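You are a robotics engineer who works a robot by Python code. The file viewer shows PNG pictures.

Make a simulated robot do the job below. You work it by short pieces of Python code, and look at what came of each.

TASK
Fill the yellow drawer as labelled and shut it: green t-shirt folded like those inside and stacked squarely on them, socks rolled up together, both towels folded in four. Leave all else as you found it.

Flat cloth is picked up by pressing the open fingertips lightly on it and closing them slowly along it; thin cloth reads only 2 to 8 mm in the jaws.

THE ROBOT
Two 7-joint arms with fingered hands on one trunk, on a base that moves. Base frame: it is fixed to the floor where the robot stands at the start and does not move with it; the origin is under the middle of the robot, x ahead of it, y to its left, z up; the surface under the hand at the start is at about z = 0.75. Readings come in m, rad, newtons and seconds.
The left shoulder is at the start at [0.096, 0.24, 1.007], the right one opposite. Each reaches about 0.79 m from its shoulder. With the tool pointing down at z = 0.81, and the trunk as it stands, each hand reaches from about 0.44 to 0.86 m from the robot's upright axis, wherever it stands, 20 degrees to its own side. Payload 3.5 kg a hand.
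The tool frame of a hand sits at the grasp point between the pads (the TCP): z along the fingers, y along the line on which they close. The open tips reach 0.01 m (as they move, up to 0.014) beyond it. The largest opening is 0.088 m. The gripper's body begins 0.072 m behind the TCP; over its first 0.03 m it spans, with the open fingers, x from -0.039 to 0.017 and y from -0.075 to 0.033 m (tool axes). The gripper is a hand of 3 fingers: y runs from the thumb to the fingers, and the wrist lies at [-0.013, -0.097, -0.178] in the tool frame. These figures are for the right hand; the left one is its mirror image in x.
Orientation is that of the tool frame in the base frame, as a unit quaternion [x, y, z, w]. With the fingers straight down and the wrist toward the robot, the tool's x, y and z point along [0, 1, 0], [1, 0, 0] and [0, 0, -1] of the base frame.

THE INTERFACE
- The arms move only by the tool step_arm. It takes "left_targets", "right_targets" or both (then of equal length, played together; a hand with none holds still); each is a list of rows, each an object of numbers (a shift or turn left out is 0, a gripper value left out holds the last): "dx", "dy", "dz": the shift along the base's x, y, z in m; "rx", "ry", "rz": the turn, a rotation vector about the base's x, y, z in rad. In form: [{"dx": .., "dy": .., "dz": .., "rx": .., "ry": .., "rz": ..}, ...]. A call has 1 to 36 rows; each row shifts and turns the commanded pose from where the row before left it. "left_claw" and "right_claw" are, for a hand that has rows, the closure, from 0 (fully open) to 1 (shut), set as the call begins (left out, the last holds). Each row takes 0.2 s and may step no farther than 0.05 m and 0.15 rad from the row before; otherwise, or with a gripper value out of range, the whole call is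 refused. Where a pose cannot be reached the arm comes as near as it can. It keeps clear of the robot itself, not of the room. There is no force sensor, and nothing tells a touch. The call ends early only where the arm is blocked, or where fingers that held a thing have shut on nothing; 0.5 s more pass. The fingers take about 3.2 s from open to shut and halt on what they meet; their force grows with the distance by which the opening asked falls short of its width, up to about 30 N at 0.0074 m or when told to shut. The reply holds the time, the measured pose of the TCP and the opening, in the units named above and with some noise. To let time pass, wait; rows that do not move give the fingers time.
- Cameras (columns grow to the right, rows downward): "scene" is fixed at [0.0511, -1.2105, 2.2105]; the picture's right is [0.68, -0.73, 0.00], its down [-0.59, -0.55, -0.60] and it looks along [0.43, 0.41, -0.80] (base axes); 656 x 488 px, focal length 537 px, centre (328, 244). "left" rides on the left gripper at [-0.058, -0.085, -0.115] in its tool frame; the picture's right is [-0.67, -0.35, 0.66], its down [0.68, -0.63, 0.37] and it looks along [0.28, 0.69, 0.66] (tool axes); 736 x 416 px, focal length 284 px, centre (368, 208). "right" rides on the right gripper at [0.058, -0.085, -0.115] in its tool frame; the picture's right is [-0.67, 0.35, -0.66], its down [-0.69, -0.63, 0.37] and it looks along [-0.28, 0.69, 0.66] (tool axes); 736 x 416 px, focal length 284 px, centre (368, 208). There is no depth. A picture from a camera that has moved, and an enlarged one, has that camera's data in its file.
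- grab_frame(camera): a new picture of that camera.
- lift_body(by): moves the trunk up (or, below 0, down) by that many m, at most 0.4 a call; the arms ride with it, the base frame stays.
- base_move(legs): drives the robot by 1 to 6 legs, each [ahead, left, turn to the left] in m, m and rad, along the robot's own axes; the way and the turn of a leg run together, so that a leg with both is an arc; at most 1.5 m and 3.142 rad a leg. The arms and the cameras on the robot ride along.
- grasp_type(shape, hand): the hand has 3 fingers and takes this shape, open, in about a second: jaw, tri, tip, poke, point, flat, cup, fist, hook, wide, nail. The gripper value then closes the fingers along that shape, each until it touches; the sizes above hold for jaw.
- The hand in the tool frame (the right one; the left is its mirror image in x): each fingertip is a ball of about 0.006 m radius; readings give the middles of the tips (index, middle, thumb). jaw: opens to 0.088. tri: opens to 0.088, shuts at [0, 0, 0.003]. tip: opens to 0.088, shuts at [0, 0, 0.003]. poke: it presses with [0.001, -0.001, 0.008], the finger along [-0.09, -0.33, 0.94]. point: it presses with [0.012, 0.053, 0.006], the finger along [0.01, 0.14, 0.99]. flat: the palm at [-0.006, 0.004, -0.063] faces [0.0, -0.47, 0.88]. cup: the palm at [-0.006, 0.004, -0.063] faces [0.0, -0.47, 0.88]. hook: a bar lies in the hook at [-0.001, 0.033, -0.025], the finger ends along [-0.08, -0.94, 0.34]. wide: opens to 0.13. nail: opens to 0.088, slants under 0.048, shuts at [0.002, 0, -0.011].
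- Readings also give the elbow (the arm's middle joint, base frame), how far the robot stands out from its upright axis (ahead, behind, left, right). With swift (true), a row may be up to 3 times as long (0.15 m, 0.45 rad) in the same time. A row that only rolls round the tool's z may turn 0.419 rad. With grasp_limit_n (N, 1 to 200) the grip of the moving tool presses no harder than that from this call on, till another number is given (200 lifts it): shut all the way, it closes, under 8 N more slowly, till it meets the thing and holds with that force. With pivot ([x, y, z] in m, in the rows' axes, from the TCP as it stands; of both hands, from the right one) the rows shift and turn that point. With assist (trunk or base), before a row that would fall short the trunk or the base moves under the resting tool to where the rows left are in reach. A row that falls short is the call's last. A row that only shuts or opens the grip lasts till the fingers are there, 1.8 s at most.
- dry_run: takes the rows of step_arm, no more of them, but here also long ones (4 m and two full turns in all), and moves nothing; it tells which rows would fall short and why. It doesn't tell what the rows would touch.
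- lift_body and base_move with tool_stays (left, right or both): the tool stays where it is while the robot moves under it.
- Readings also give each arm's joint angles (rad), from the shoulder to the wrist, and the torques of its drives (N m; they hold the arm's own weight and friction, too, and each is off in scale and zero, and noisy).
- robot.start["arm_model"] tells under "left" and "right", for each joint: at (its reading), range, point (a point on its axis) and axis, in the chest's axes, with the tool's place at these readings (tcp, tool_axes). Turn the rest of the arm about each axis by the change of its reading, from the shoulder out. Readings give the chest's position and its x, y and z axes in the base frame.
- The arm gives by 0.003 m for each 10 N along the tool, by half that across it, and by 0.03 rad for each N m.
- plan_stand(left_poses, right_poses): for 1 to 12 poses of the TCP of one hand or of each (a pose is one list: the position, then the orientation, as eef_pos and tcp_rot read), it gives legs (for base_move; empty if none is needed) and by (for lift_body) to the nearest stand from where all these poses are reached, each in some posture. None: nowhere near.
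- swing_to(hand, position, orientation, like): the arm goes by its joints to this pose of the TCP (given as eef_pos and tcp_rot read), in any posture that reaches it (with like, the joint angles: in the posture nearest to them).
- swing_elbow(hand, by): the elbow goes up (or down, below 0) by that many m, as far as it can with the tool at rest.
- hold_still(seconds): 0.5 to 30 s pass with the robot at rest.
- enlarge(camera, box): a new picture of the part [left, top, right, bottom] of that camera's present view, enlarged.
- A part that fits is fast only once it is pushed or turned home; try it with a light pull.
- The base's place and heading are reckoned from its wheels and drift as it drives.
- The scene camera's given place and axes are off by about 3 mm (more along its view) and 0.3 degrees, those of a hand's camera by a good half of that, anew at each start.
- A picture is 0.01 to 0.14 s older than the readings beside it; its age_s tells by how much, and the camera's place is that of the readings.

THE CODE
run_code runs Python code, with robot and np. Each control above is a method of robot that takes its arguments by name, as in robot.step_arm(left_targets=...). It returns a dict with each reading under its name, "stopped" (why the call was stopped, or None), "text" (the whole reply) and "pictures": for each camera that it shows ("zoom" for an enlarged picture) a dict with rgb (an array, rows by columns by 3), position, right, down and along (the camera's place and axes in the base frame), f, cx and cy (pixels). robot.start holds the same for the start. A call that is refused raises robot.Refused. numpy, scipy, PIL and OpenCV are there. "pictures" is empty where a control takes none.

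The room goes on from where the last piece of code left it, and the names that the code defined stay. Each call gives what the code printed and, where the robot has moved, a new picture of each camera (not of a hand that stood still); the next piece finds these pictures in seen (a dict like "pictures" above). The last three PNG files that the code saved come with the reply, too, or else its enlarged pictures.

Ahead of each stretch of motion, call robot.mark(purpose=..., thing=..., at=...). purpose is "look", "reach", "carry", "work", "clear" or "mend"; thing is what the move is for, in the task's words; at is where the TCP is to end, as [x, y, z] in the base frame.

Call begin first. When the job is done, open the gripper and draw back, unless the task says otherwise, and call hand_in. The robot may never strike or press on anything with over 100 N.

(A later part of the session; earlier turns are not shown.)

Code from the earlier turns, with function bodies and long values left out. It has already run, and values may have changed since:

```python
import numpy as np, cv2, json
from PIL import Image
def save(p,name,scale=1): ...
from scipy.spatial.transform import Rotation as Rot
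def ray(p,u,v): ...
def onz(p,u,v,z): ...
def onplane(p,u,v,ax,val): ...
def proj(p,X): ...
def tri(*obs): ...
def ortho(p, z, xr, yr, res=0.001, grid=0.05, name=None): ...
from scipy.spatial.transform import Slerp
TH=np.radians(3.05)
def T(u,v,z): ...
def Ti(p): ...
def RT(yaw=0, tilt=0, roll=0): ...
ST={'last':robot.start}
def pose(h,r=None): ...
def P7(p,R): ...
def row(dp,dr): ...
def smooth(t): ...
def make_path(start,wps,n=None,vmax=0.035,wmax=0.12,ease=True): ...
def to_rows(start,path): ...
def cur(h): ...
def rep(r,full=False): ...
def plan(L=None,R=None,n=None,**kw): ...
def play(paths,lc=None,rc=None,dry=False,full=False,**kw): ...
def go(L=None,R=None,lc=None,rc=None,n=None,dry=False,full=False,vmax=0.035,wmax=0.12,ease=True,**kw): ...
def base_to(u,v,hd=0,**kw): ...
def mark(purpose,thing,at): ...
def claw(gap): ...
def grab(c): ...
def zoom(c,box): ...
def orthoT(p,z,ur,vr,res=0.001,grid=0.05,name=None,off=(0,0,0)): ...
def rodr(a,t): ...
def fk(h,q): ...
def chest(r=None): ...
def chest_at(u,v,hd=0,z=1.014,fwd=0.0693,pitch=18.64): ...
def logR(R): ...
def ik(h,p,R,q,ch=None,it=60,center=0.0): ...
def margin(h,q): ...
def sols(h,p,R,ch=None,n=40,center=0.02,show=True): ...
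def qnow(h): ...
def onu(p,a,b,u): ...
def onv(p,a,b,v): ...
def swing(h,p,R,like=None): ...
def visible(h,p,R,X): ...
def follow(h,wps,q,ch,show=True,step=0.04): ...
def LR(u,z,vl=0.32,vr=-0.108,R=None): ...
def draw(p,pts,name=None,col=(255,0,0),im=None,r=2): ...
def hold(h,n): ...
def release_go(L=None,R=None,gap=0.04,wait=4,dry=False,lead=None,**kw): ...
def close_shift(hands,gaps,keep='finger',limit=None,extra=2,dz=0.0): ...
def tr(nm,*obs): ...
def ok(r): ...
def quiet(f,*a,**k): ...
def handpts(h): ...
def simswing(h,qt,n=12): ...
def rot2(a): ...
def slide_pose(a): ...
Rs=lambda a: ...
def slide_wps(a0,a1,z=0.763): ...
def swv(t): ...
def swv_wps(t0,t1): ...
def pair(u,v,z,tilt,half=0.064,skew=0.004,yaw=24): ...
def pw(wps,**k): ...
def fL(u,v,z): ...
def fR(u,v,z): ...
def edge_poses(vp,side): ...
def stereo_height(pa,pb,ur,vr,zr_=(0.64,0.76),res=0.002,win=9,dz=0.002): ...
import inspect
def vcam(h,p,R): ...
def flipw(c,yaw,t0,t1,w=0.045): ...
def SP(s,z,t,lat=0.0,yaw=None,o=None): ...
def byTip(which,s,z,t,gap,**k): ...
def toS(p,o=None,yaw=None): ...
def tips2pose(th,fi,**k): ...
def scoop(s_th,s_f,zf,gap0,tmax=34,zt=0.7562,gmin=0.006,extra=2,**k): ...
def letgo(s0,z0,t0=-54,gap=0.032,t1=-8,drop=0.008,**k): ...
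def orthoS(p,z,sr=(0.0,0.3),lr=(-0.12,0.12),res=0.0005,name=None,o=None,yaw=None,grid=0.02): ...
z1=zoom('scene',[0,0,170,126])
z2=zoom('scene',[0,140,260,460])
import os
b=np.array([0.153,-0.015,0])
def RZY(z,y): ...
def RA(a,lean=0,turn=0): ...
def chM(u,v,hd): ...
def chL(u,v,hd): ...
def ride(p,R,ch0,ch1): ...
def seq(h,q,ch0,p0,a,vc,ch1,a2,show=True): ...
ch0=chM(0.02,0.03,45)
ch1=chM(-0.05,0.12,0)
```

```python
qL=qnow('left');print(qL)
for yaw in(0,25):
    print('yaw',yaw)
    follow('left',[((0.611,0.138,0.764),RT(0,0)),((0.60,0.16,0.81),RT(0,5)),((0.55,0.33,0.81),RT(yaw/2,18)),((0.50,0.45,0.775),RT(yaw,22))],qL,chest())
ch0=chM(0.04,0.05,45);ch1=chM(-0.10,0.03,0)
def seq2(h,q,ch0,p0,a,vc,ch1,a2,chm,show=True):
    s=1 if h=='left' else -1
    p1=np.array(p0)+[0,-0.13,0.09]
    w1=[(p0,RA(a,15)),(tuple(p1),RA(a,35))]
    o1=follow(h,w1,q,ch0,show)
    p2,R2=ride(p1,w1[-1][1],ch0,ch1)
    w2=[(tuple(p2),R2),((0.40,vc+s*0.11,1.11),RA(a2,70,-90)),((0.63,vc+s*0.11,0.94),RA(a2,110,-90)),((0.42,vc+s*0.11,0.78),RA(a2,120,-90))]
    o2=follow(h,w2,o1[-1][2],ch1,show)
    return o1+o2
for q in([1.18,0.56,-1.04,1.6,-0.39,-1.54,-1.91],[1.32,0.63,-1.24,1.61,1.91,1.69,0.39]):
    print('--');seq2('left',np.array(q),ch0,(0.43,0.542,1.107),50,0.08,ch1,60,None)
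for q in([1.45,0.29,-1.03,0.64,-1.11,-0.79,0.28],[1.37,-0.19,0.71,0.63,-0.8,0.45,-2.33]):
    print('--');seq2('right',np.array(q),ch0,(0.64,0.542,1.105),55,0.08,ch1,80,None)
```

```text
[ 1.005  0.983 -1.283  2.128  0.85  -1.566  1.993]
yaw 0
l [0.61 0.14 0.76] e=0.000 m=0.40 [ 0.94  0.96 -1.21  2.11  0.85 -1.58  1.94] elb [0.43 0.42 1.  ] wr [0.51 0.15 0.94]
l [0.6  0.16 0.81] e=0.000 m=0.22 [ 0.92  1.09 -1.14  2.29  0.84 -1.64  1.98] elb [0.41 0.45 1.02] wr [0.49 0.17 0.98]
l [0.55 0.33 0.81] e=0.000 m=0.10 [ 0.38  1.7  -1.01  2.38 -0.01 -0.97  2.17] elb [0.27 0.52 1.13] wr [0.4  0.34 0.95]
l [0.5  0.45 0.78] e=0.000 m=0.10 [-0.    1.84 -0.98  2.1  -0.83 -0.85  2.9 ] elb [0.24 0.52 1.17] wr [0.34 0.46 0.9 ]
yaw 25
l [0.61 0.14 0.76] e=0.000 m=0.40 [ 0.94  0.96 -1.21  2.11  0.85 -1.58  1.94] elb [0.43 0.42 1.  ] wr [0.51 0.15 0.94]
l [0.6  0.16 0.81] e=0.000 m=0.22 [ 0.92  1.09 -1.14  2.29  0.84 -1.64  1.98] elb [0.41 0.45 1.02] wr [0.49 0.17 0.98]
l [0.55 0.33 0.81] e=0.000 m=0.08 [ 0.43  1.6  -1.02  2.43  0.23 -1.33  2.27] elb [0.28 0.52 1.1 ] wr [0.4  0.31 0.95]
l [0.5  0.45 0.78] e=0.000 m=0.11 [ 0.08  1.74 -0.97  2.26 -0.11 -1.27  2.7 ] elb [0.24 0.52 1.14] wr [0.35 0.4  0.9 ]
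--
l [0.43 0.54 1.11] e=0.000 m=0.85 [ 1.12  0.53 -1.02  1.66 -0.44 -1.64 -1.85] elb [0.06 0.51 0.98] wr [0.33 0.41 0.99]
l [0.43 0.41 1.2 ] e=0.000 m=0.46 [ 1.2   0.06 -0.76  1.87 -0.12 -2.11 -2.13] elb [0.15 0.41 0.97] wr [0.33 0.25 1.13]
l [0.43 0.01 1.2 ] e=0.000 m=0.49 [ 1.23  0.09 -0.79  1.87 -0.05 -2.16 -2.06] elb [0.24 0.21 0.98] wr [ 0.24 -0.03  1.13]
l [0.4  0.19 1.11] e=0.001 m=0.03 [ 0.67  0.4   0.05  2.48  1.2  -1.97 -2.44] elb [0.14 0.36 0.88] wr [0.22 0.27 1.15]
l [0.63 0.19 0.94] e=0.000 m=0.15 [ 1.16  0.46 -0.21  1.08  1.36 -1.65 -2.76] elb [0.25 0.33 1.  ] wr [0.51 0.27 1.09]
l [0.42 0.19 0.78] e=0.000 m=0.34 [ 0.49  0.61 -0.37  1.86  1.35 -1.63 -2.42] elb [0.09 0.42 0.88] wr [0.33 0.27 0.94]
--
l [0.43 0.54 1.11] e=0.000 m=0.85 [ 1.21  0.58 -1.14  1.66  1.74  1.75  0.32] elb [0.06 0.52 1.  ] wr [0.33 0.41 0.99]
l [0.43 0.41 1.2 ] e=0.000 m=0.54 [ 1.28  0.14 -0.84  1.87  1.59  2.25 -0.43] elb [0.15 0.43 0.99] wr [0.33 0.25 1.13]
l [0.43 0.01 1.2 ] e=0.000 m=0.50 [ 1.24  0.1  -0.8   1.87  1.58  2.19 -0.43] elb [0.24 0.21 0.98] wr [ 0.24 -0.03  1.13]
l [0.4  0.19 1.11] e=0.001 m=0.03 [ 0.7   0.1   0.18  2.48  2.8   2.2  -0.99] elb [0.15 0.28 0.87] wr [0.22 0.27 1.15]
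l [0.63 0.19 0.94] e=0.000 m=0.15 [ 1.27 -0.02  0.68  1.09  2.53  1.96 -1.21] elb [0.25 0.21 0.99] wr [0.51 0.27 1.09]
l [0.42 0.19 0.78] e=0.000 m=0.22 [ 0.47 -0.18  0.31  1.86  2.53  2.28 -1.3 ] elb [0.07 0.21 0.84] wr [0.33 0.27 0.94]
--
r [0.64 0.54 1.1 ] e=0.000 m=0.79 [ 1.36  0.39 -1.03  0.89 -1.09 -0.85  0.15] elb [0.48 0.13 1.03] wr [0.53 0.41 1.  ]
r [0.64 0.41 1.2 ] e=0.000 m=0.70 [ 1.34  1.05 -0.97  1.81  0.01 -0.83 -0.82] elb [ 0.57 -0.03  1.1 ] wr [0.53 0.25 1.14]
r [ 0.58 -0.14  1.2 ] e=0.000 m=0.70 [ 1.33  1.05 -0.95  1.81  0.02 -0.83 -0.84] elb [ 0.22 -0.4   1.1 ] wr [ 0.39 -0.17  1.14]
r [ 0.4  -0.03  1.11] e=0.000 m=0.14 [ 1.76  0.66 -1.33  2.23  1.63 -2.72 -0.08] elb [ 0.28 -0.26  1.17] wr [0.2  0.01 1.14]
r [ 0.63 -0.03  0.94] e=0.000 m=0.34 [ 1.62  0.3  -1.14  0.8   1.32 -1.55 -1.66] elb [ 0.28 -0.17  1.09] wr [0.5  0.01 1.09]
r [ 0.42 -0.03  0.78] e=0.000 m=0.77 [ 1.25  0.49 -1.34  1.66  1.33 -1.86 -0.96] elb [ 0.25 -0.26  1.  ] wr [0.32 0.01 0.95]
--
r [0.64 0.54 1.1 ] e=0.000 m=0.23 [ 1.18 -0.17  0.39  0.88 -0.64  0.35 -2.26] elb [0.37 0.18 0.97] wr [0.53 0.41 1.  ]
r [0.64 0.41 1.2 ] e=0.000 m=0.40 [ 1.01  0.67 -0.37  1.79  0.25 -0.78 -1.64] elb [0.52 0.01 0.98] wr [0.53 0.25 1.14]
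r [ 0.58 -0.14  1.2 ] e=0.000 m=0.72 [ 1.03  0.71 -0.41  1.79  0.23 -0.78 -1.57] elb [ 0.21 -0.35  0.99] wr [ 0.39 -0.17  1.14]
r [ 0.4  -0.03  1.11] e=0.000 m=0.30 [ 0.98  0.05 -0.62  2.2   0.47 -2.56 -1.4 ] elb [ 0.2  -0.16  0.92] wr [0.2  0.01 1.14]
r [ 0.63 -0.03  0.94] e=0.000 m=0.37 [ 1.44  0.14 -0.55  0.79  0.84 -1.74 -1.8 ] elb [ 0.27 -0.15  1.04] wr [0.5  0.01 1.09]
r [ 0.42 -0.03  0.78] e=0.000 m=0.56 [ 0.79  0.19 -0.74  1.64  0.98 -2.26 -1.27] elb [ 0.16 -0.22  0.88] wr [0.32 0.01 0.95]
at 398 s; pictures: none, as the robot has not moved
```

```python
mark('carry','socks',T(0.495,0.44,0.772))
W=[(T(0.608,0.145,0.795),RT(0,3)),(T(0.565,0.25,0.815),RT(4,16))]
r=go(L=W,dry=True)
if ok(r):
    go(L=W,vmax=0.03,full=True)
z0=zoom('scene',[80,130,180,205]); save(z0,'z0.png')
```

```text
dry 5 rows: every row is in reach
left fingertips at the last pose, as now bent (base frame): [[0.569, 0.276, 0.818], [0.568, 0.29, 0.818], [0.527, 0.276, 0.806]]
t=399.5 stopped=None
  L uvz=[0.5655, 0.2504, 0.8157] gap=0.0179 elbow=[0.34, 0.5, 1.08] err=[0.5, 0.4, 0.7] 0.0deg
    q=[0.775, 1.438, -1.274, 2.477, 0.375, -1.47, 2.197] tau=[5.35, 6.46, 4.26, 2.7, -0.55, -0.12, -0.02]
  R uvz=[0.6527, -0.1723, 0.8507] gap=0.0406 elbow=[0.44, -0.47, 1.1]
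    q=[1.283, 1.176, -1.312, 2.082, 1.117, -1.084, 1.304] tau=[11.43, 5.8, 6.31, 1.81, -0.24, 0.05, 0.06]
  base uv=[0.153, -0.015] hd=-0.4 chest=[0.178, -0.015, 1.119] trunk=[-0.198, 0.257]
  >> left joints allow a turn about the tool's z of: [1.396, -1.571]
at 400 s; pictures: scene, left, z0.png
```

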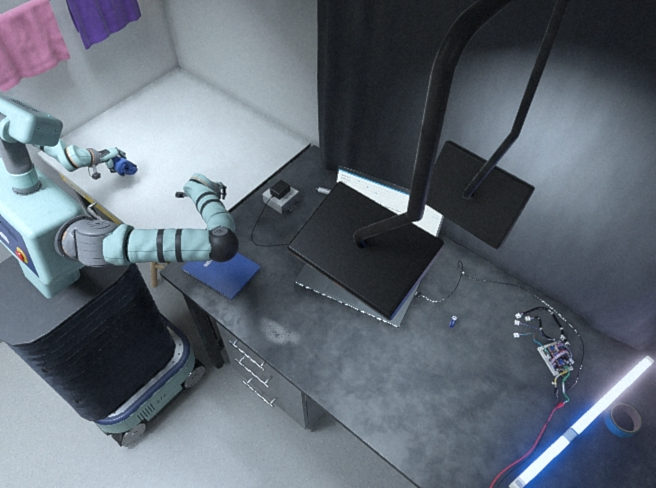

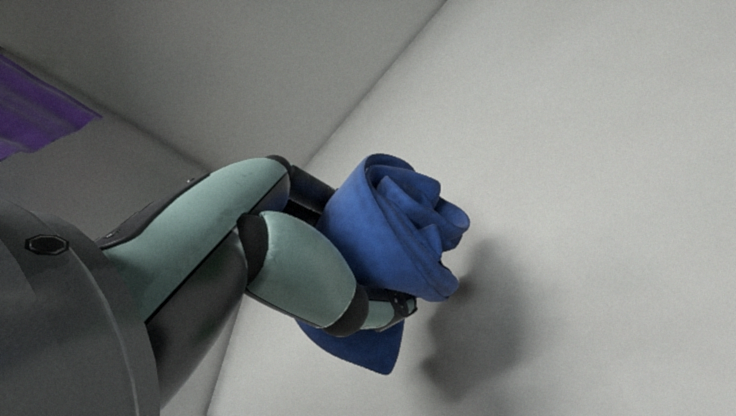

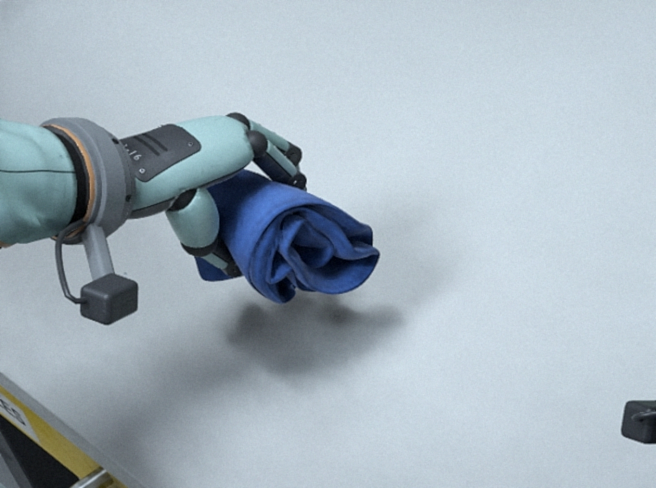

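```python
r=base_to(0.04,0.05,45,tool_stays='both'); rep(r,True)
z0=zoom('scene',[0,60,300,400]); save(z0,'z0.png')
```

```text
t=406.3 stopped=None
  L uvz=[0.5681, 0.255, 0.8151] gap=0.0182 elbow=[0.19, 0.41, 1.02]
  R uvz=[0.6575, -0.1667, 0.8508] gap=0.0406 elbow=[0.41, -0.29, 1.25]
  base uv=[0.046, 0.051] hd=45.4 chest=[0.062, 0.069, 1.12] trunk=[-0.198, 0.256]
t=406.3 stopped=None
  L uvz=[0.5681, 0.255, 0.8151] gap=0.0182 elbow=[0.19, 0.41, 1.02]
    q=[1.459, 0.058, -1.414, 1.211, 0.67, -0.949, 1.422] tau=[13.95, 1.03, 5.76, 2.05, -0.44, -0.01, 0.09]
  R uvz=[0.6575, -0.1667, 0.8508] gap=0.0406 elbow=[0.41, -0.29, 1.25]
    q=[1.103, 2.295, -1.908, 2.044, 0.354, -0.087, 1.625] tau=[-0.01, 7.71, 3.82, -0.55, 0.01, 0.01, 0.0]
  base uv=[0.046, 0.051] hd=45.4 chest=[0.062, 0.069, 1.12] trunk=[-0.198, 0.256]
at 406 s; pictures: scene, right, left, z0.png
```

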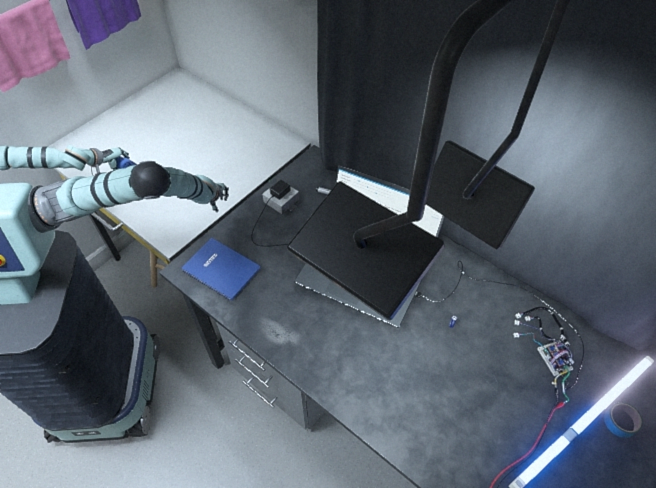

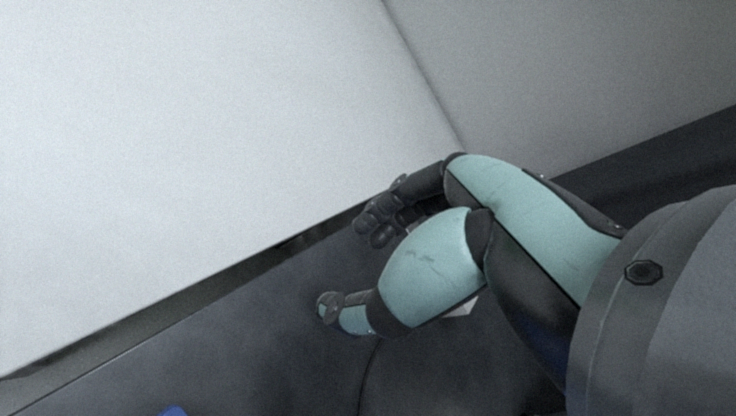

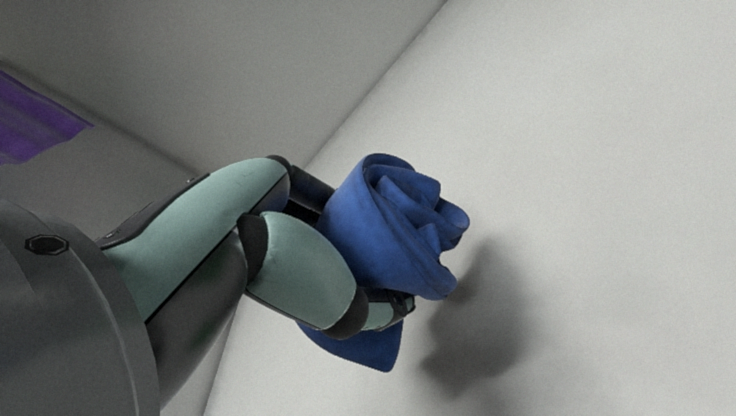

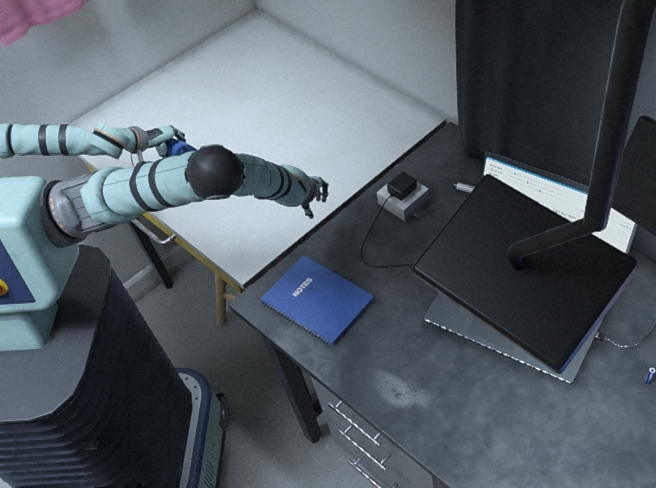

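```python
P=(T(0.497,0.44,0.7715),RT(8,22))
W=[(T(0.51,0.41,0.805),RT(8,22)),P]
r=go(L=W,dry=True)
if ok(r):
    go(L=W,vmax=0.025,full=True)
    z0=zoom('left',[240,120,600,400]); save(z0,'z0.png')
    mark('clear','socks',T(0.47,0.44,0.86))
    # open with the thumb keeping its height
    path=[(T(0.497,0.44,0.7715+0.0012*i),RT(8,22-1.0*i)) for i in range(1,11)]
    play({'left':path},lc=0,grasp_limit_n=1)
    go(L=[(T(0.49,0.44,0.83),RT(8,14)),(T(0.45,0.44,0.88),RT(10,30))],vmax=0.025,full=True)
    z1=zoom('scene',[30,100,130,175]); save(z1,'z1.png')
```

```text
dry 7 rows: every row is in reach
left fingertips at the last pose, as now bent (base frame): [[0.484, 0.463, 0.774], [0.483, 0.477, 0.773], [0.454, 0.462, 0.763]]
t=409.2 stopped=None
  L uvz=[0.4963, 0.4399, 0.772] gap=0.0182 elbow=[0.08, 0.51, 1.0] err=[-0.7, -0.1, 0.5] 0.1deg
    q=[1.243, 0.51, -1.396, 1.405, 0.339, -0.632, 1.403] tau=[14.52, 3.24, 5.64, 2.25, -0.19, -0.01, 0.02]
  R uvz=[0.6573, -0.1669, 0.8509] gap=0.0406 elbow=[0.41, -0.29, 1.25]
    q=[1.103, 2.295, -1.908, 2.042, 0.354, -0.086, 1.625] tau=[0.68, 7.04, 3.75, -0.79, -0.03, 0.05, -0.01]
  base uv=[0.046, 0.05] hd=45.4 chest=[0.062, 0.069, 1.12] trunk=[-0.198, 0.256]
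  >> left joints allow a turn about the tool's z of: [1.571, -1.92]
t=411.9 stopped=None
  L uvz=[0.4961, 0.4408, 0.7841] gap=0.0824 elbow=[0.11, 0.51, 1.05] err=[-0.9, 0.8, 0.6] 0.2deg
  R uvz=[0.6574, -0.1669, 0.8509] gap=0.0406 elbow=[0.41, -0.29, 1.25]
  base uv=[0.046, 0.05] hd=45.4 chest=[0.062, 0.069, 1.12] trunk=[-0.198, 0.256]
  >> left joints allow a turn about the tool's z of: [0.349, -1.92]
t=413.7 stopped=None
  L uvz=[0.4497, 0.4405, 0.8809] gap=0.0824 elbow=[0.02, 0.55, 1.04] err=[-0.3, 0.5, 0.9] 0.3deg
    q=[1.274, 0.77, -1.321, 1.869, 0.325, -0.89, 1.597] tau=[12.61, 4.02, 6.12, 2.18, -0.37, 0.04, 0.03]
  R uvz=[0.6575, -0.1669, 0.8507] gap=0.0406 elbow=[0.41, -0.29, 1.25]
    q=[1.108, 2.292, -1.915, 2.039, 0.353, -0.086, 1.625] tau=[0.67, 7.54, 4.03, -0.35, -0.02, -0.05, -0.03]
  base uv=[0.046, 0.05] hd=45.4 chest=[0.061, 0.069, 1.12] trunk=[-0.198, 0.256]
  >> left joints allow a turn about the tool's z of: [3.491, -1.92]
at 414 s; pictures: scene, left, z0.png, z1.png
```

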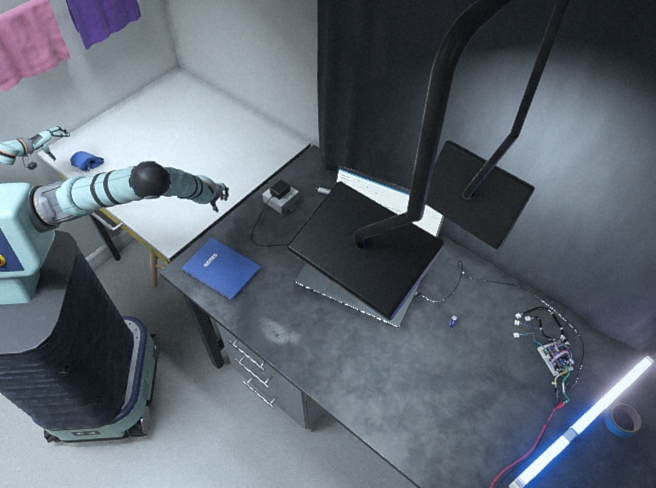

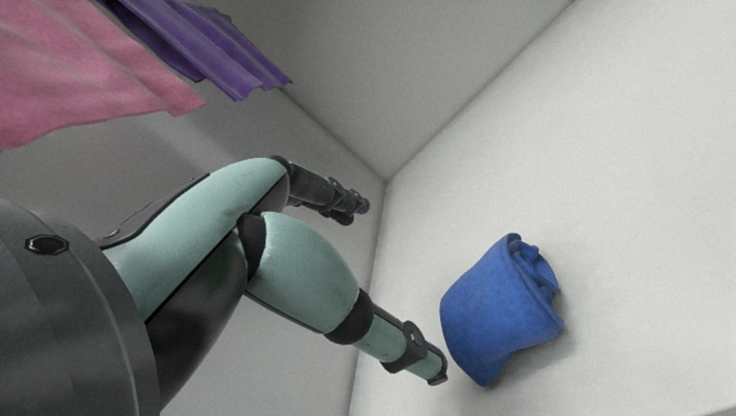

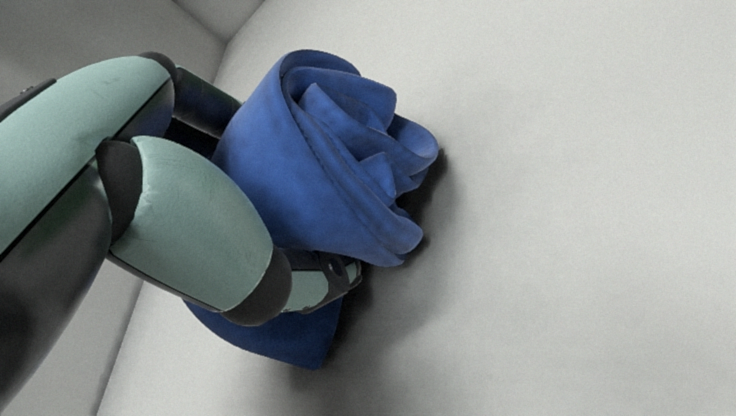

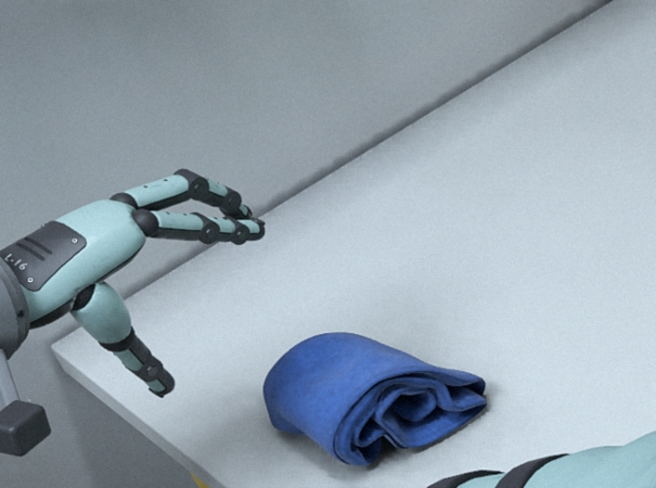

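```python
def tipsW(h,r=None):
    r=r or ST['last'];p,Rr=pose(h,r);return p+Rr.apply(np.array(r[h+'_fingertips']))
za=zoom('scene',[35,115,85,175]); im1=draw(za,tipsW('left'),r=4)
zb=zoom('scene',[195,175,245,220]); im2=draw(zb,tipsW('right'),r=4)
Image.fromarray(np.hstack([im1,im2])).save('o.png')
z2=zoom('left',[0,0,320,181]); save(z2,'z2.png')
z1=zoom('scene',[0,0,170,126])
lp=grab('left')
# table corner and edges seen by the left camera, drawn from the known geometry
pts=[T(1.145,0.635,0.75)]+[T(u,0.635,0.75) for u in np.arange(0.5,1.15,0.05)]+[T(1.145,v,0.75) for v in np.arange(-0.1,0.63,0.05)]+[T(0.423,v,0.75) for v in np.arange(0.1,0.5,0.02)]
draw(lp,pts,'l.png',r=1)
```

```text
at 414 s; pictures: o.png, z2.png, l.png
```

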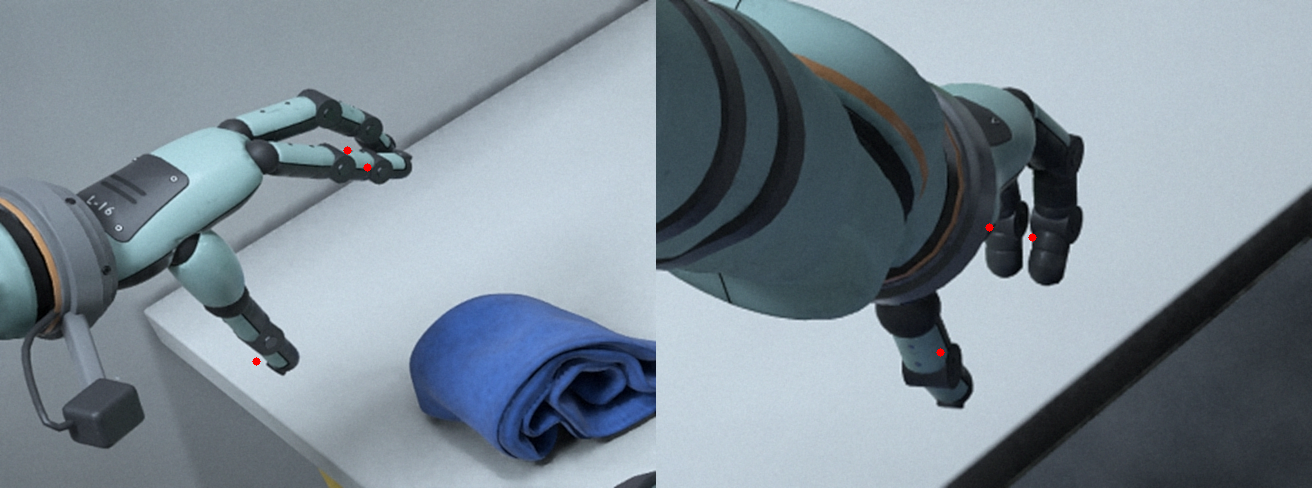

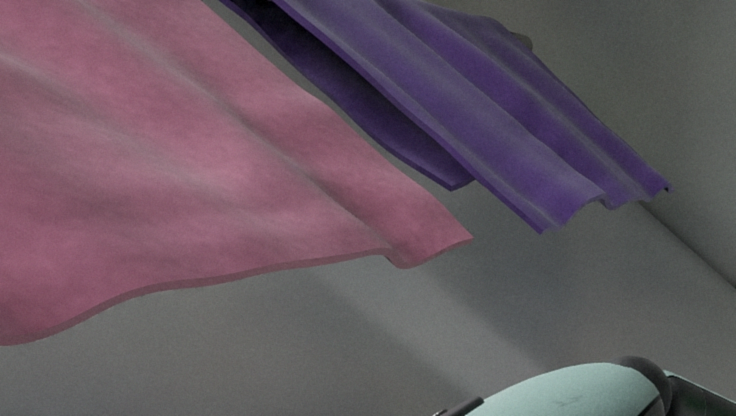

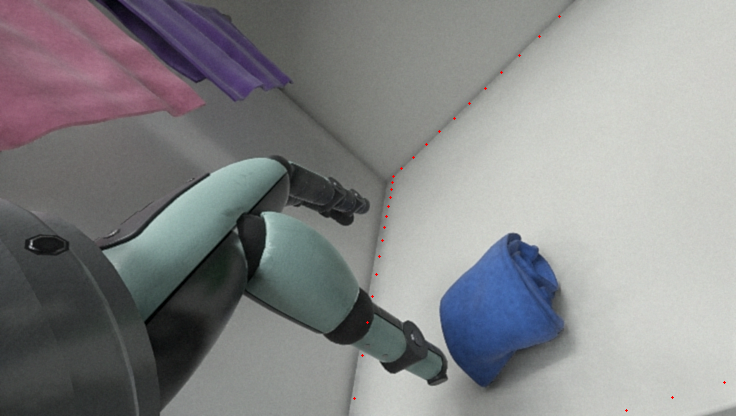

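```python
obs=[(za,(388,146),tipsW('left')[0]),(za,(400,163),tipsW('left')[1]),(za,(285,360),tipsW('left')[2]),
     (zb,(390,266),tipsW('right')[0]),(zb,(348,260),tipsW('right')[1]),(zb,(296,392),tipsW('right')[2])]
def fitdrift(obs):
    A=np.array([Ti(o[2])[:2] for o in obs]);B=np.array([Ti(onz(o[0],*o[1],o[2][2]))[:2] for o in obs])
    a,b=A-A.mean(0),B-B.mean(0)
    th=np.arctan2((a[:,0]*b[:,1]-a[:,1]*b[:,0]).sum(),(a*b).sum());M=np.array([[np.cos(th),-np.sin(th)],[np.sin(th),np.cos(th)]])
    t=B.mean(0)-M@A.mean(0)
    print('true-told',np.round(B-A,4).tolist());print('theta',np.degrees(th),'t',t,'res',np.round(np.abs(A@M.T+t-B).max(),4))
    return th,t
DR=fitdrift(obs)
bb=np.array([0.046,0.05]);M=rot2(np.degrees(DR[0])) if False else np.array([[np.cos(DR[0]),-np.sin(DR[0])],[np.sin(DR[0]),np.cos(DR[0])]]);print('base true',M@bb+DR[1])
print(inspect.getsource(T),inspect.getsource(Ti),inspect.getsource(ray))
```

```text
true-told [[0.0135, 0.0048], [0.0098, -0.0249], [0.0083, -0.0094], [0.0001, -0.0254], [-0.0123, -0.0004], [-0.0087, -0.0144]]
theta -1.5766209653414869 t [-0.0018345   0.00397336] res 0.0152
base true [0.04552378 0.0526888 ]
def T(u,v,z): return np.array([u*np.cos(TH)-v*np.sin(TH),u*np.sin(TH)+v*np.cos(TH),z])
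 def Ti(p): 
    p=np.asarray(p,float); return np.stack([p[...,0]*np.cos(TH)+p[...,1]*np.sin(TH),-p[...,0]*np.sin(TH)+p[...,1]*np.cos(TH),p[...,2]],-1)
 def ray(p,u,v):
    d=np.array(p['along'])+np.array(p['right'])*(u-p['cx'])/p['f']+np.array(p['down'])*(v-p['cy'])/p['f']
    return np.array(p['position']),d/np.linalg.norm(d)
at 414 s; pictures: none, as the robot has not moved
```

```python
TH0=TH; OFF=np.zeros(2)
def T(u,v,z): return np.array([u*np.cos(TH)-v*np.sin(TH)+OFF[0],u*np.sin(TH)+v*np.cos(TH)+OFF[1],z])
def Tid(p):
    p=np.asarray(p,float); return np.stack([p[...,0]*np.cos(TH)+p[...,1]*np.sin(TH),-p[...,0]*np.sin(TH)+p[...,1]*np.cos(TH),p[...,2]],-1)
def Ti(p): return Tid(np.asarray(p,float)-np.r_[OFF,0])
def onu(p,a,b,u):
    o,d=ray(p,a,b);o=Ti(o);d=Tid(d);return o+d*(u-o[0])/d[0]
def onv(p,a,b,v):
    o,d=ray(p,a,b);o=Ti(o);d=Tid(d);return o+d*(v-o[1])/d[1]
_orthoT0=orthoT
def orthoT(p,z,ur,vr,res=0.001,grid=0.05,name=None): return _orthoT0(p,z,ur,vr,res,grid,name,off=(OFF[0],OFF[1],0))
def fixscene(p):
    """the fixed camera's place in the drifted frame of the readings"""
    p=dict(p);raw=p.get('raw') or {k:np.array(p[k],float) for k in('position','right','down','along')};p['raw']=raw
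    Q=Rot.from_euler('z',TH-TH0)
    for k in('right','down','along'): p[k]=Q.apply(raw[k])
    p['position']=Q.apply(raw['position'])+np.r_[OFF,0];return p
def zoom(c,box):
    p=robot.enlarge(camera=c,box=[int(b) for b in box])['pictures']['zoom'];return fixscene(p) if c=='scene' else p
def grab(c):
    p=robot.grab_frame(camera=c)['pictures'][c];return fixscene(p) if c=='scene' else p
def applydrift(th,t):
    global TH,OFF
    TH=TH-th;OFF=OFF-np.array([[np.cos(TH),-np.sin(TH)],[np.sin(TH),np.cos(TH)]])@t
    print('TH-TH0 deg',np.degrees(TH-TH0),'OFF',OFF)
obs=[(za,(400,163),tipsW('left')[0]),(za,(388,146),tipsW('left')[1]),(za,(285,360),tipsW('left')[2]),
     (zb,(348,260),tipsW('right')[0]),(zb,(390,266),tipsW('right')[1]),(zb,(296,392),tipsW('right')[2])]
DR=fitdrift(obs);applydrift(*DR)
za=fixscene(za);zb=fixscene(zb);z1=fixscene(z1)
fitdrift([(za,)+o[1:] for o in obs[:3]]+[(zb,)+o[1:] for o in obs[3:]])
tr('pink far',(z1,271,225),(z2,472,238));tr('purple near',(z1,334,191),(z2,541,232));tr('purple far',(z1,545,62),(z2,672,190));tr('purple back near',(z1,303,126),(z2,451,189))
pts=[T(1.145,0.635,0.75)]+[T(u,0.635,0.75) for u in np.arange(0.5,1.15,0.05)]+[T(1.145,v,0.75) for v in np.arange(-0.1,0.63,0.05)]+[T(0.423,v,0.75) for v in np.arange(0.1,0.5,0.02)]
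draw(lp,pts,'l.png',r=1)
rep(ST['last'])
```

```text
true-told [[0.0105, -0.0087], [0.0128, -0.0114], [0.0083, -0.0094], [-0.0066, -0.0136], [-0.0056, -0.0122], [-0.0087, -0.0144]]
theta -1.5776035644884856 t [-0.00183696  0.00397938] res 0.0026
TH-TH0 deg 1.5776035644884852 OFF [ 0.00215202 -0.0038182 ]
true-told [[0.0004, 0.001], [0.0022, -0.0017], [-0.0016, -0.002], [-0.0004, 0.0011], [0.001, 0.0026], [-0.0017, -0.001]]
theta -4.149240345724938e-15 t [-1.11022302e-16  2.77555756e-17] res 0.0026
pink far [0.6629 0.5426 1.0837] [0.0007, 0.0007]
purple near [0.7321 0.5479 1.0818] [0.0003, 0.0003]
purple far [0.9833 0.5501 1.0953] [0.0006, 0.0006]
purple back near [0.7361 0.5669 1.1384] [0.0003, 0.0003]
t=413.7 stopped=None
  L uvz=[0.4598, 0.4319, 0.8809] gap=0.0824 elbow=[0.04, 0.56, 1.04] err=[-0.3, 0.5, 0.9] 0.3deg
  R uvz=[0.6509, -0.181, 0.8507] gap=0.0406 elbow=[0.4, -0.3, 1.25]
  base uv=[0.046, 0.053] hd=43.8 chest=[0.061, 0.071, 1.12] trunk=[-0.198, 0.256]
  >> left joints allow a turn about the tool's z of: [3.491, -1.92]
at 414 s; pictures: l.png
```

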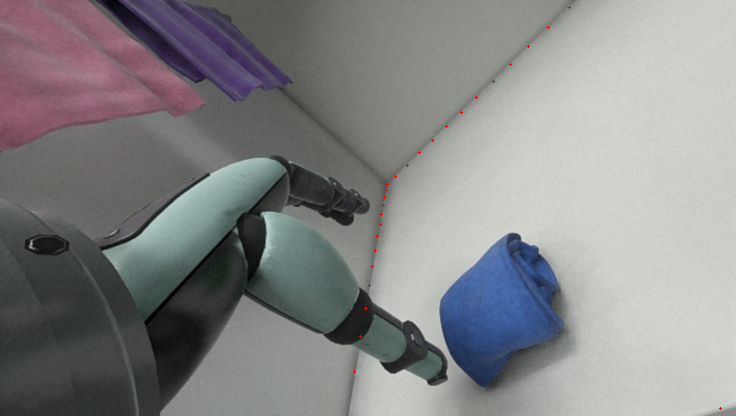

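```python
AL,AR,LEAN=50,58,12
def back(p,Rr,d): return np.array(p)-Rr.apply([0,0,1])*d
GL=(T(0.429,0.543,1.107),RA(AL,LEAN));GR=(T(0.643,0.541,1.103),RA(AR,LEAN))
PL=(back(*GL,0.065),GL[1]);PR=(back(*GR,0.065),GR[1])
qPL,e,pts=ik('left',*PL,[1.0,0.4,-0.8,1.8,-0.44,-1.64,-1.85],it=80);print(np.round(qPL,2),e,pts[3])
simswing('left',qPL)
qPR,e,pts=ik('right',*PR,[1.36,0.39,-1.03,0.95,-1.09,-0.85,0.15],it=80);print(np.round(qPR,2),e,pts[3])
simswing('right',qPR)
```

```text
[ 0.9   0.59 -0.99  1.78 -0.66 -1.63 -1.85] 1.0589643253291253e-08 [0.01212648 0.50497118 0.93455706]
0.00 tcp [0.458 0.429 0.884] minz 0.847 maxv 0.44 elb [0.04 0.55 1.04] wr [0.28 0.42 0.99]
0.08 tcp [0.46  0.451 0.888] minz 0.852 maxv 0.46 elb [0.04 0.55 1.03] wr [0.29 0.41 0.98]
0.17 tcp [0.461 0.473 0.897] minz 0.868 maxv 0.50 elb [0.04 0.55 1.02] wr [0.29 0.41 0.98]
0.25 tcp [0.459 0.494 0.91 ] minz 0.872 maxv 0.53 elb [0.03 0.54 1.01] wr [0.29 0.41 0.98]
0.33 tcp [0.456 0.512 0.928] minz 0.874 maxv 0.55 elb [0.03 0.54 1.  ] wr [0.29 0.41 0.97]
0.42 tcp [0.451 0.527 0.949] minz 0.886 maxv 0.56 elb [0.03 0.54 0.99] wr [0.29 0.41 0.97]
0.50 tcp [0.443 0.537 0.97 ] minz 0.908 maxv 0.56 elb [0.03 0.53 0.99] wr [0.29 0.41 0.96]
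0.58 tcp [0.435 0.542 0.992] minz 0.926 maxv 0.55 elb [0.03 0.53 0.98] wr [0.29 0.41 0.96]
0.67 tcp [0.425 0.544 1.011] minz 0.929 maxv 0.56 elb [0.02 0.52 0.97] wr [0.29 0.41 0.96]
0.75 tcp [0.415 0.543 1.028] minz 0.937 maxv 0.57 elb [0.02 0.52 0.96] wr [0.29 0.41 0.95]
0.83 tcp [0.405 0.539 1.042] minz 0.949 maxv 0.58 elb [0.02 0.52 0.95] wr [0.28 0.41 0.95]
0.92 tcp [0.396 0.536 1.052] minz 0.947 maxv 0.59 elb [0.02 0.51 0.94] wr [0.28 0.41 0.94]
1.00 tcp [0.387 0.533 1.058] minz 0.945 maxv 0.59 elb [0.01 0.5  0.93] wr [0.28 0.41 0.94]
[ 1.26  0.3  -1.07  0.85 -1.23 -1.02  0.31] 2.6912589357072175e-07 [0.46311495 0.12773577 0.99287814]
0.00 tcp [ 0.649 -0.184  0.852] minz 0.842 maxv -0.15 elb [ 0.4  -0.3   1.25] wr [ 0.56 -0.23  1.03]
0.08 tcp [ 0.7   -0.148  0.84 ] minz 0.828 maxv -0.11 elb [ 0.44 -0.29  1.23] wr [ 0.6  -0.19  1.01]
0.17 tcp [ 0.749 -0.097  0.835] minz 0.823 maxv -0.05 elb [ 0.48 -0.26  1.2 ] wr [ 0.64 -0.15  1.  ]
0.25 tcp [ 0.791 -0.031  0.836] minz 0.827 maxv 0.02 elb [ 0.51 -0.23  1.18] wr [ 0.66 -0.09  0.98]
0.33 tcp [0.822 0.044 0.846] minz 0.839 maxv 0.10 elb [ 0.53 -0.2   1.15] wr [ 0.68 -0.03  0.97]
0.42 tcp [0.839 0.124 0.863] minz 0.850 maxv 0.18 elb [ 0.55 -0.16  1.12] wr [0.69 0.03 0.96]
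0.50 tcp [0.841 0.205 0.886] minz 0.849 maxv 0.26 elb [ 0.56 -0.12  1.1 ] wr [0.68 0.09 0.95]
0.58 tcp [0.828 0.281 0.914] minz 0.855 maxv 0.34 elb [ 0.56 -0.08  1.07] wr [0.67 0.15 0.94]
0.67 tcp [0.803 0.35  0.944] minz 0.867 maxv 0.41 elb [ 0.56 -0.03  1.05] wr [0.65 0.21 0.94]
0.75 tcp [0.766 0.409 0.975] minz 0.883 maxv 0.46 elb [0.54 0.01 1.03] wr [0.63 0.27 0.93]
0.83 tcp [0.721 0.458 1.003] minz 0.901 maxv 0.51 elb [0.52 0.05 1.01] wr [0.59 0.32 0.93]
0.92 tcp [0.668 0.498 1.028] minz 0.919 maxv 0.55 elb [0.5  0.09 1.  ] wr [0.55 0.37 0.93]
1.00 tcp [0.609 0.53  1.049] minz 0.922 maxv 0.59 elb [0.46 0.13 0.99] wr [0.5  0.4  0.93]
at 414 s; pictures: none, as the robot has not moved
```

```python
mark('reach','pink towel',GL[0])
r=swing('left',*PL,like=qPL)
mark('reach','pink towel',GR[0])
try:
    r=swing('right',*PR,like=qPR)
except robot.Refused as e: print('refused',e)
z1=zoom('scene',[0,30,130,150]); save(z1,'z1.png')
```

```text
t=416.6 stopped=None
  L uvz=[0.3874, 0.5327, 1.0581] gap=0.0824 elbow=[0.19, 0.45, 1.21]
    q=[2.082, 0.314, -2.529, 1.789, 1.491, -2.813, 0.103] tau=[13.76, 3.97, 1.77, -1.23, -0.2, -0.43, -0.05]
  R uvz=[0.6506, -0.181, 0.8509] gap=0.0406 elbow=[0.4, -0.3, 1.25]
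    q=[1.11, 2.292, -1.915, 2.04, 0.356, -0.089, 1.623] tau=[0.46, 7.03, 4.01, -0.57, -0.04, 0.02, 0.01]
  base uv=[0.046, 0.053] hd=43.8 chest=[0.061, 0.071, 1.121] trunk=[-0.198, 0.256]
refused it found no way there; nothing moved
at 417 s; pictures: scene, left, z1.png
```

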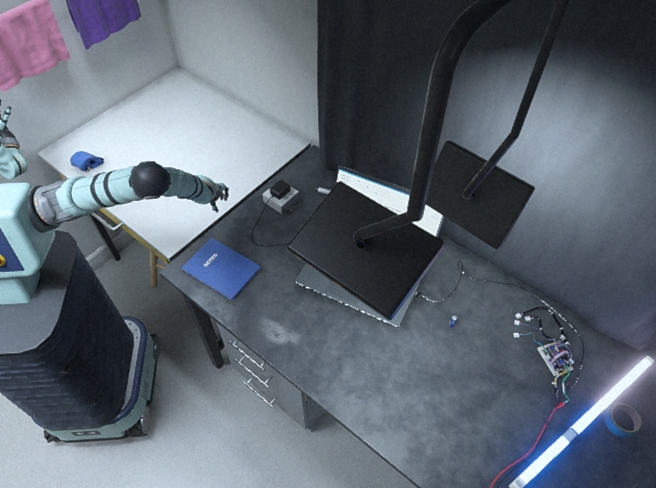

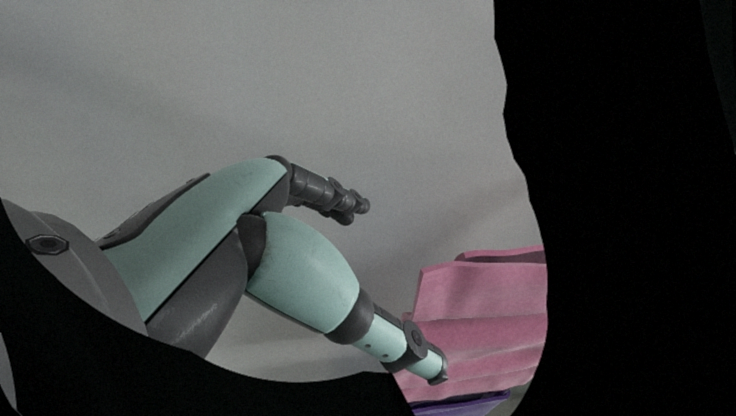

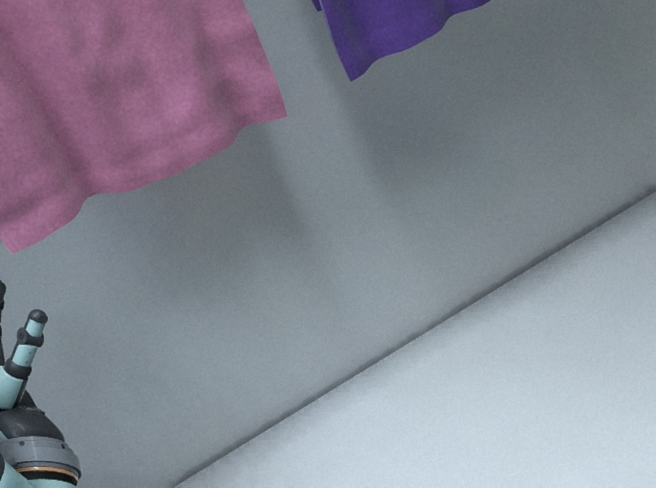

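```python
def nullwalk(h,q,dz,n=60,ch=None,show=8):
    cp,cR=ch or chest();q=np.array(q,float);x0,R0_,_,_=fk(h,q);p=cp+cR@x0;Rr=Rot.from_matrix(cR@R0_);prev=None;out=[]
    for i in range(n):
        x,Rx,pts,axs=fk(h,q);J=np.vstack([np.cross(axs,x-pts).T,axs.T]);N=np.linalg.svd(J)[2][-1]
        if prev is None:
            e2=fk(h,q+1e-3*N)[2][3];N=N*np.sign((cR@(e2-pts[3]))[2]*dz)
        elif N@prev<0: N=-N
        prev=N;q,e,P=ik(h,p,Rr,q+0.08*N,(cp,cR),it=5);out.append((q,P))
        if i%show==0: print(np.round(q,2),'elb',np.round(P[3],2),'e %.3f'%e)
    return out
o=nullwalk('left',qnow('left'),-1,n=64,show=6)
def jpath(h,qt,n):
    cp,cR=chest();q0=qnow(h);out=[]
    for a in smooth(np.arange(1,n+1)/n)*0.5+0.5*np.arange(1,n+1)/n:
        x,Rx,_,_=fk(h,q0+(qt-q0)*a);out.append((cp+cR@x,Rot.from_matrix(cR@Rx)))
    return out
W=[(T(0.73,0.0,0.87),RT(50,25)),(T(0.71,0.28,0.93),Slerp([0,1],Rot.concatenate([RT(50,25),PR[1]]))(0.6)),PR]
r=go(R=W,dry=True)
follow('right',[(tuple(Ti(pose('right')[0])),pose('right')[1])]+[(tuple(Ti(p)),Rr) for p,Rr in W],qnow('right'),chest())
```

```text
[ 2.07  0.33 -2.51  1.79  1.48 -2.83  0.1 ] elb [0.18 0.45 1.21] e 0.000
[ 2.07  0.33 -2.51  1.79  1.48 -2.83  0.1 ] elb [0.18 0.45 1.21] e 0.000
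[ 2.07  0.33 -2.51  1.79  1.48 -2.83  0.1 ] elb [0.18 0.45 1.21] e 0.000
[ 2.07  0.33 -2.51  1.79  1.48 -2.83  0.1 ] elb [0.18 0.45 1.21] e 0.000
[ 2.07  0.33 -2.51  1.79  1.48 -2.83  0.1 ] elb [0.18 0.45 1.21] e 0.000
[ 2.07  0.33 -2.51  1.79  1.48 -2.83  0.1 ] elb [0.18 0.45 1.21] e 0.000
[ 2.07  0.33 -2.51  1.79  1.48 -2.83  0.1 ] elb [0.18 0.45 1.21] e 0.000
[ 2.07  0.33 -2.51  1.79  1.48 -2.83  0.1 ] elb [0.18 0.45 1.21] e 0.000
[ 2.07  0.33 -2.51  1.79  1.48 -2.83  0.1 ] elb [0.18 0.45 1.21] e 0.000
[ 2.07  0.33 -2.51  1.79  1.48 -2.83  0.1 ] elb [0.18 0.45 1.21] e 0.000
[ 2.07  0.33 -2.51  1.79  1.48 -2.83  0.1 ] elb [0.18 0.45 1.21] e 0.000
dry 32 rows: right hand would fall short: row 7, 8 (row 7: joint 3, 7 at its end (1 is at the shoulder); short by 0.008 m and 0.035 rad; another posture of the arm reaches the last pose; with assist the robot looks for a place from which the rows are in reach)
right fingertips at the last pose, as now bent (base frame): [[0.569, 0.6, 1.044], [0.557, 0.6, 1.051], [0.569, 0.549, 1.056]]
r [ 0.65 -0.18  0.85] e=0.000 m=0.29 [ 1.09  2.28 -1.9   2.04  0.35 -0.1   1.64] elb [ 0.4  -0.3   1.25] wr [ 0.57 -0.23  1.03]
r [ 0.73 -0.    0.87] e=0.017 m=0.03 [ 1.94  1.96 -2.54  1.9  -1.14 -0.34  2.97] elb [ 0.48 -0.26  1.2 ] wr [ 0.62 -0.12  1.  ]
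r [0.71 0.28 0.93] e=0.000 m=0.21 [ 1.39  1.01 -1.83  1.72 -0.04 -1.77  1.45] elb [ 0.56 -0.03  1.09] wr [0.53 0.19 0.9 ]
r [0.61 0.53 1.05] e=0.000 m=0.57 [ 1.64  0.32 -2.    0.85 -0.28 -1.48  0.68] elb [0.47 0.16 1.08] wr [0.5  0.4  0.93]
at 417 s; pictures: scene
```

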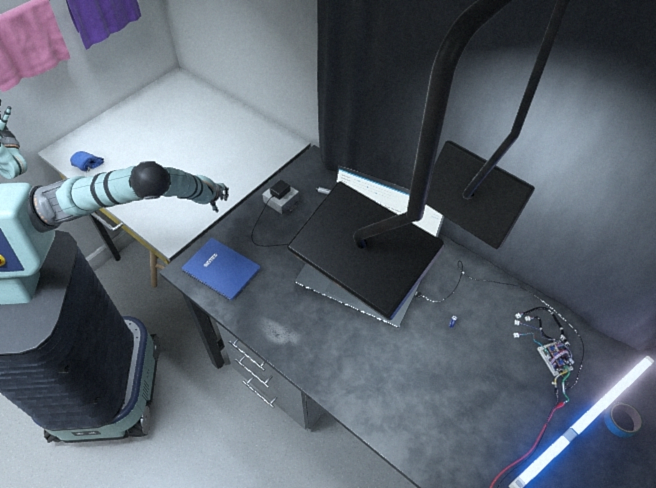

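```python
q=qnow('left');ch=chest()
pw0=Ti(pose('left')[0])
for a2,p2 in((15,(0.45,0.51,0.97)),(0,(0.455,0.51,0.93))):
    print('== a',a2)
    o=follow('left',[(tuple(pw0),pose('left')[1]),(p2,RA(a2,12))],q,ch)
    w=nullwalk('left',o[-1][2],-1,n=44,show=6)
    qq=min(w,key=lambda x:abs(x[1][3][2]-0.95))[0]
    follow('left',[(p2,RA(a2,12)),(tuple(Ti(PL[0])),PL[1]),(tuple(Ti(GL[0])),GL[1])],qq,ch)
print('right');
qm=qnow('right')+(qPR-qnow('right'))*0.55
cp,cR=chest();x,Rx,_,_=fk('right',qm);print(np.round(qm,2),Ti(cp+cR@x))
r=play({'right':jpath('right',qPR,30)},dry=True)
```

```text
== a 15
l [0.39 0.53 1.06] e=0.000 m=0.03 [ 2.02  0.39 -2.45  1.77  1.38 -2.83  0.01] elb [0.17 0.46 1.2 ] wr [0.28 0.41 0.94]
l [0.45 0.51 0.97] e=0.000 m=0.15 [ 1.92  0.48 -2.31  1.78  0.57 -1.94 -1.16] elb [0.16 0.49 1.18] wr [0.28 0.4  0.93]
[ 1.89  0.51 -2.27  1.78  0.54 -1.93 -1.21] elb [0.15 0.5  1.17] e 0.000
[ 1.7   0.63 -2.02  1.79  0.34 -1.87 -1.47] elb [0.11 0.53 1.13] e 0.000
[ 1.5   0.7  -1.76  1.79  0.14 -1.77 -1.73] elb [0.08 0.54 1.08] e 0.000
[ 1.28  0.71 -1.5   1.8  -0.04 -1.64 -1.99] elb [0.05 0.54 1.03] e 0.000
[ 1.07  0.67 -1.24  1.79 -0.2  -1.49 -2.24] elb [0.03 0.53 0.98] e 0.000
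[ 0.88  0.57 -0.99  1.79 -0.36 -1.31 -2.5 ] elb [0.01 0.5  0.93] e 0.000
[ 0.72  0.43 -0.76  1.78 -0.49 -1.11 -2.76] elb [0.   0.46 0.89] e 0.000
[ 0.61  0.29 -0.6   1.77 -0.57 -0.95 -2.97] elb [0.   0.42 0.86] e 0.000
l [0.45 0.51 0.97] e=0.000 m=0.68 [ 1.01  0.64 -1.16  1.79 -0.25 -1.43 -2.32] elb [0.02 0.52 0.96] wr [0.28 0.4  0.93]
l [0.39 0.53 1.06] e=0.000 m=0.71 [ 0.9   0.59 -0.99  1.78 -0.65 -1.63 -1.84] elb [0.01 0.5  0.94] wr [0.28 0.41 0.94]
l [0.43 0.54 1.11] e=0.000 m=0.77 [ 1.05  0.54 -0.95  1.69 -0.56 -1.58 -1.92] elb [0.05 0.51 0.96] wr [0.32 0.42 0.99]
== a 0
l [0.39 0.53 1.06] e=0.000 m=0.03 [ 2.02  0.39 -2.45  1.77  1.38 -2.83  0.01] elb [0.17 0.46 1.2 ] wr [0.28 0.41 0.94]
l [0.46 0.51 0.93] e=0.000 m=0.15 [ 1.9   0.54 -2.28  1.8   0.46 -1.64 -1.5 ] elb [0.14 0.5  1.17] wr [0.28 0.41 0.94]
[ 1.86  0.56 -2.23  1.8   0.44 -1.64 -1.55] elb [0.14 0.51 1.17] e 0.000
[ 1.66  0.69 -1.96  1.8   0.29 -1.6  -1.82] elb [0.1  0.54 1.12] e 0.000
[ 1.43  0.74 -1.67  1.81  0.16 -1.53 -2.09] elb [0.06 0.55 1.07] e 0.000
[ 1.2   0.73 -1.39  1.81  0.04 -1.44 -2.36] elb [0.03 0.55 1.02] e 0.000
[ 0.99  0.66 -1.11  1.8  -0.07 -1.32 -2.63] elb [0.01 0.52 0.96] e 0.000
[ 0.8   0.53 -0.86  1.8  -0.17 -1.18 -2.92] elb [0.   0.49 0.91] e 0.000
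[ 0.77  0.51 -0.82  1.79 -0.18 -1.16 -2.97] elb [-0.    0.48  0.9 ] e 0.000
[ 0.77  0.51 -0.82  1.79 -0.18 -1.16 -2.97] elb [-0.    0.48  0.9 ] e 0.000
l [0.46 0.51 0.93] e=0.000 m=0.55 [ 1.12  0.72 -1.29  1.81  0.   -1.4  -2.45] elb [0.03 0.54 1.  ] wr [0.28 0.41 0.94]
l [0.39 0.53 1.06] e=0.000 m=0.66 [ 0.95  0.62 -1.05  1.79 -0.59 -1.7  -1.79] elb [0.02 0.51 0.95] wr [0.28 0.41 0.94]
l [0.43 0.54 1.11] e=0.000 m=0.77 [ 1.09  0.57 -1.01  1.69 -0.5  -1.64 -1.86] elb [0.05 0.52 0.98] wr [0.32 0.42 0.99]
right
[ 1.19  1.2  -1.45  1.39 -0.52 -0.6   0.9 ] [0.83487079 0.25163584 0.90322438]
dry 30 rows: every row is in reach
right fingertips at the last pose, as now bent (base frame): [[0.569, 0.6, 1.044], [0.557, 0.6, 1.052], [0.569, 0.549, 1.057]]
at 417 s; pictures: scene
```

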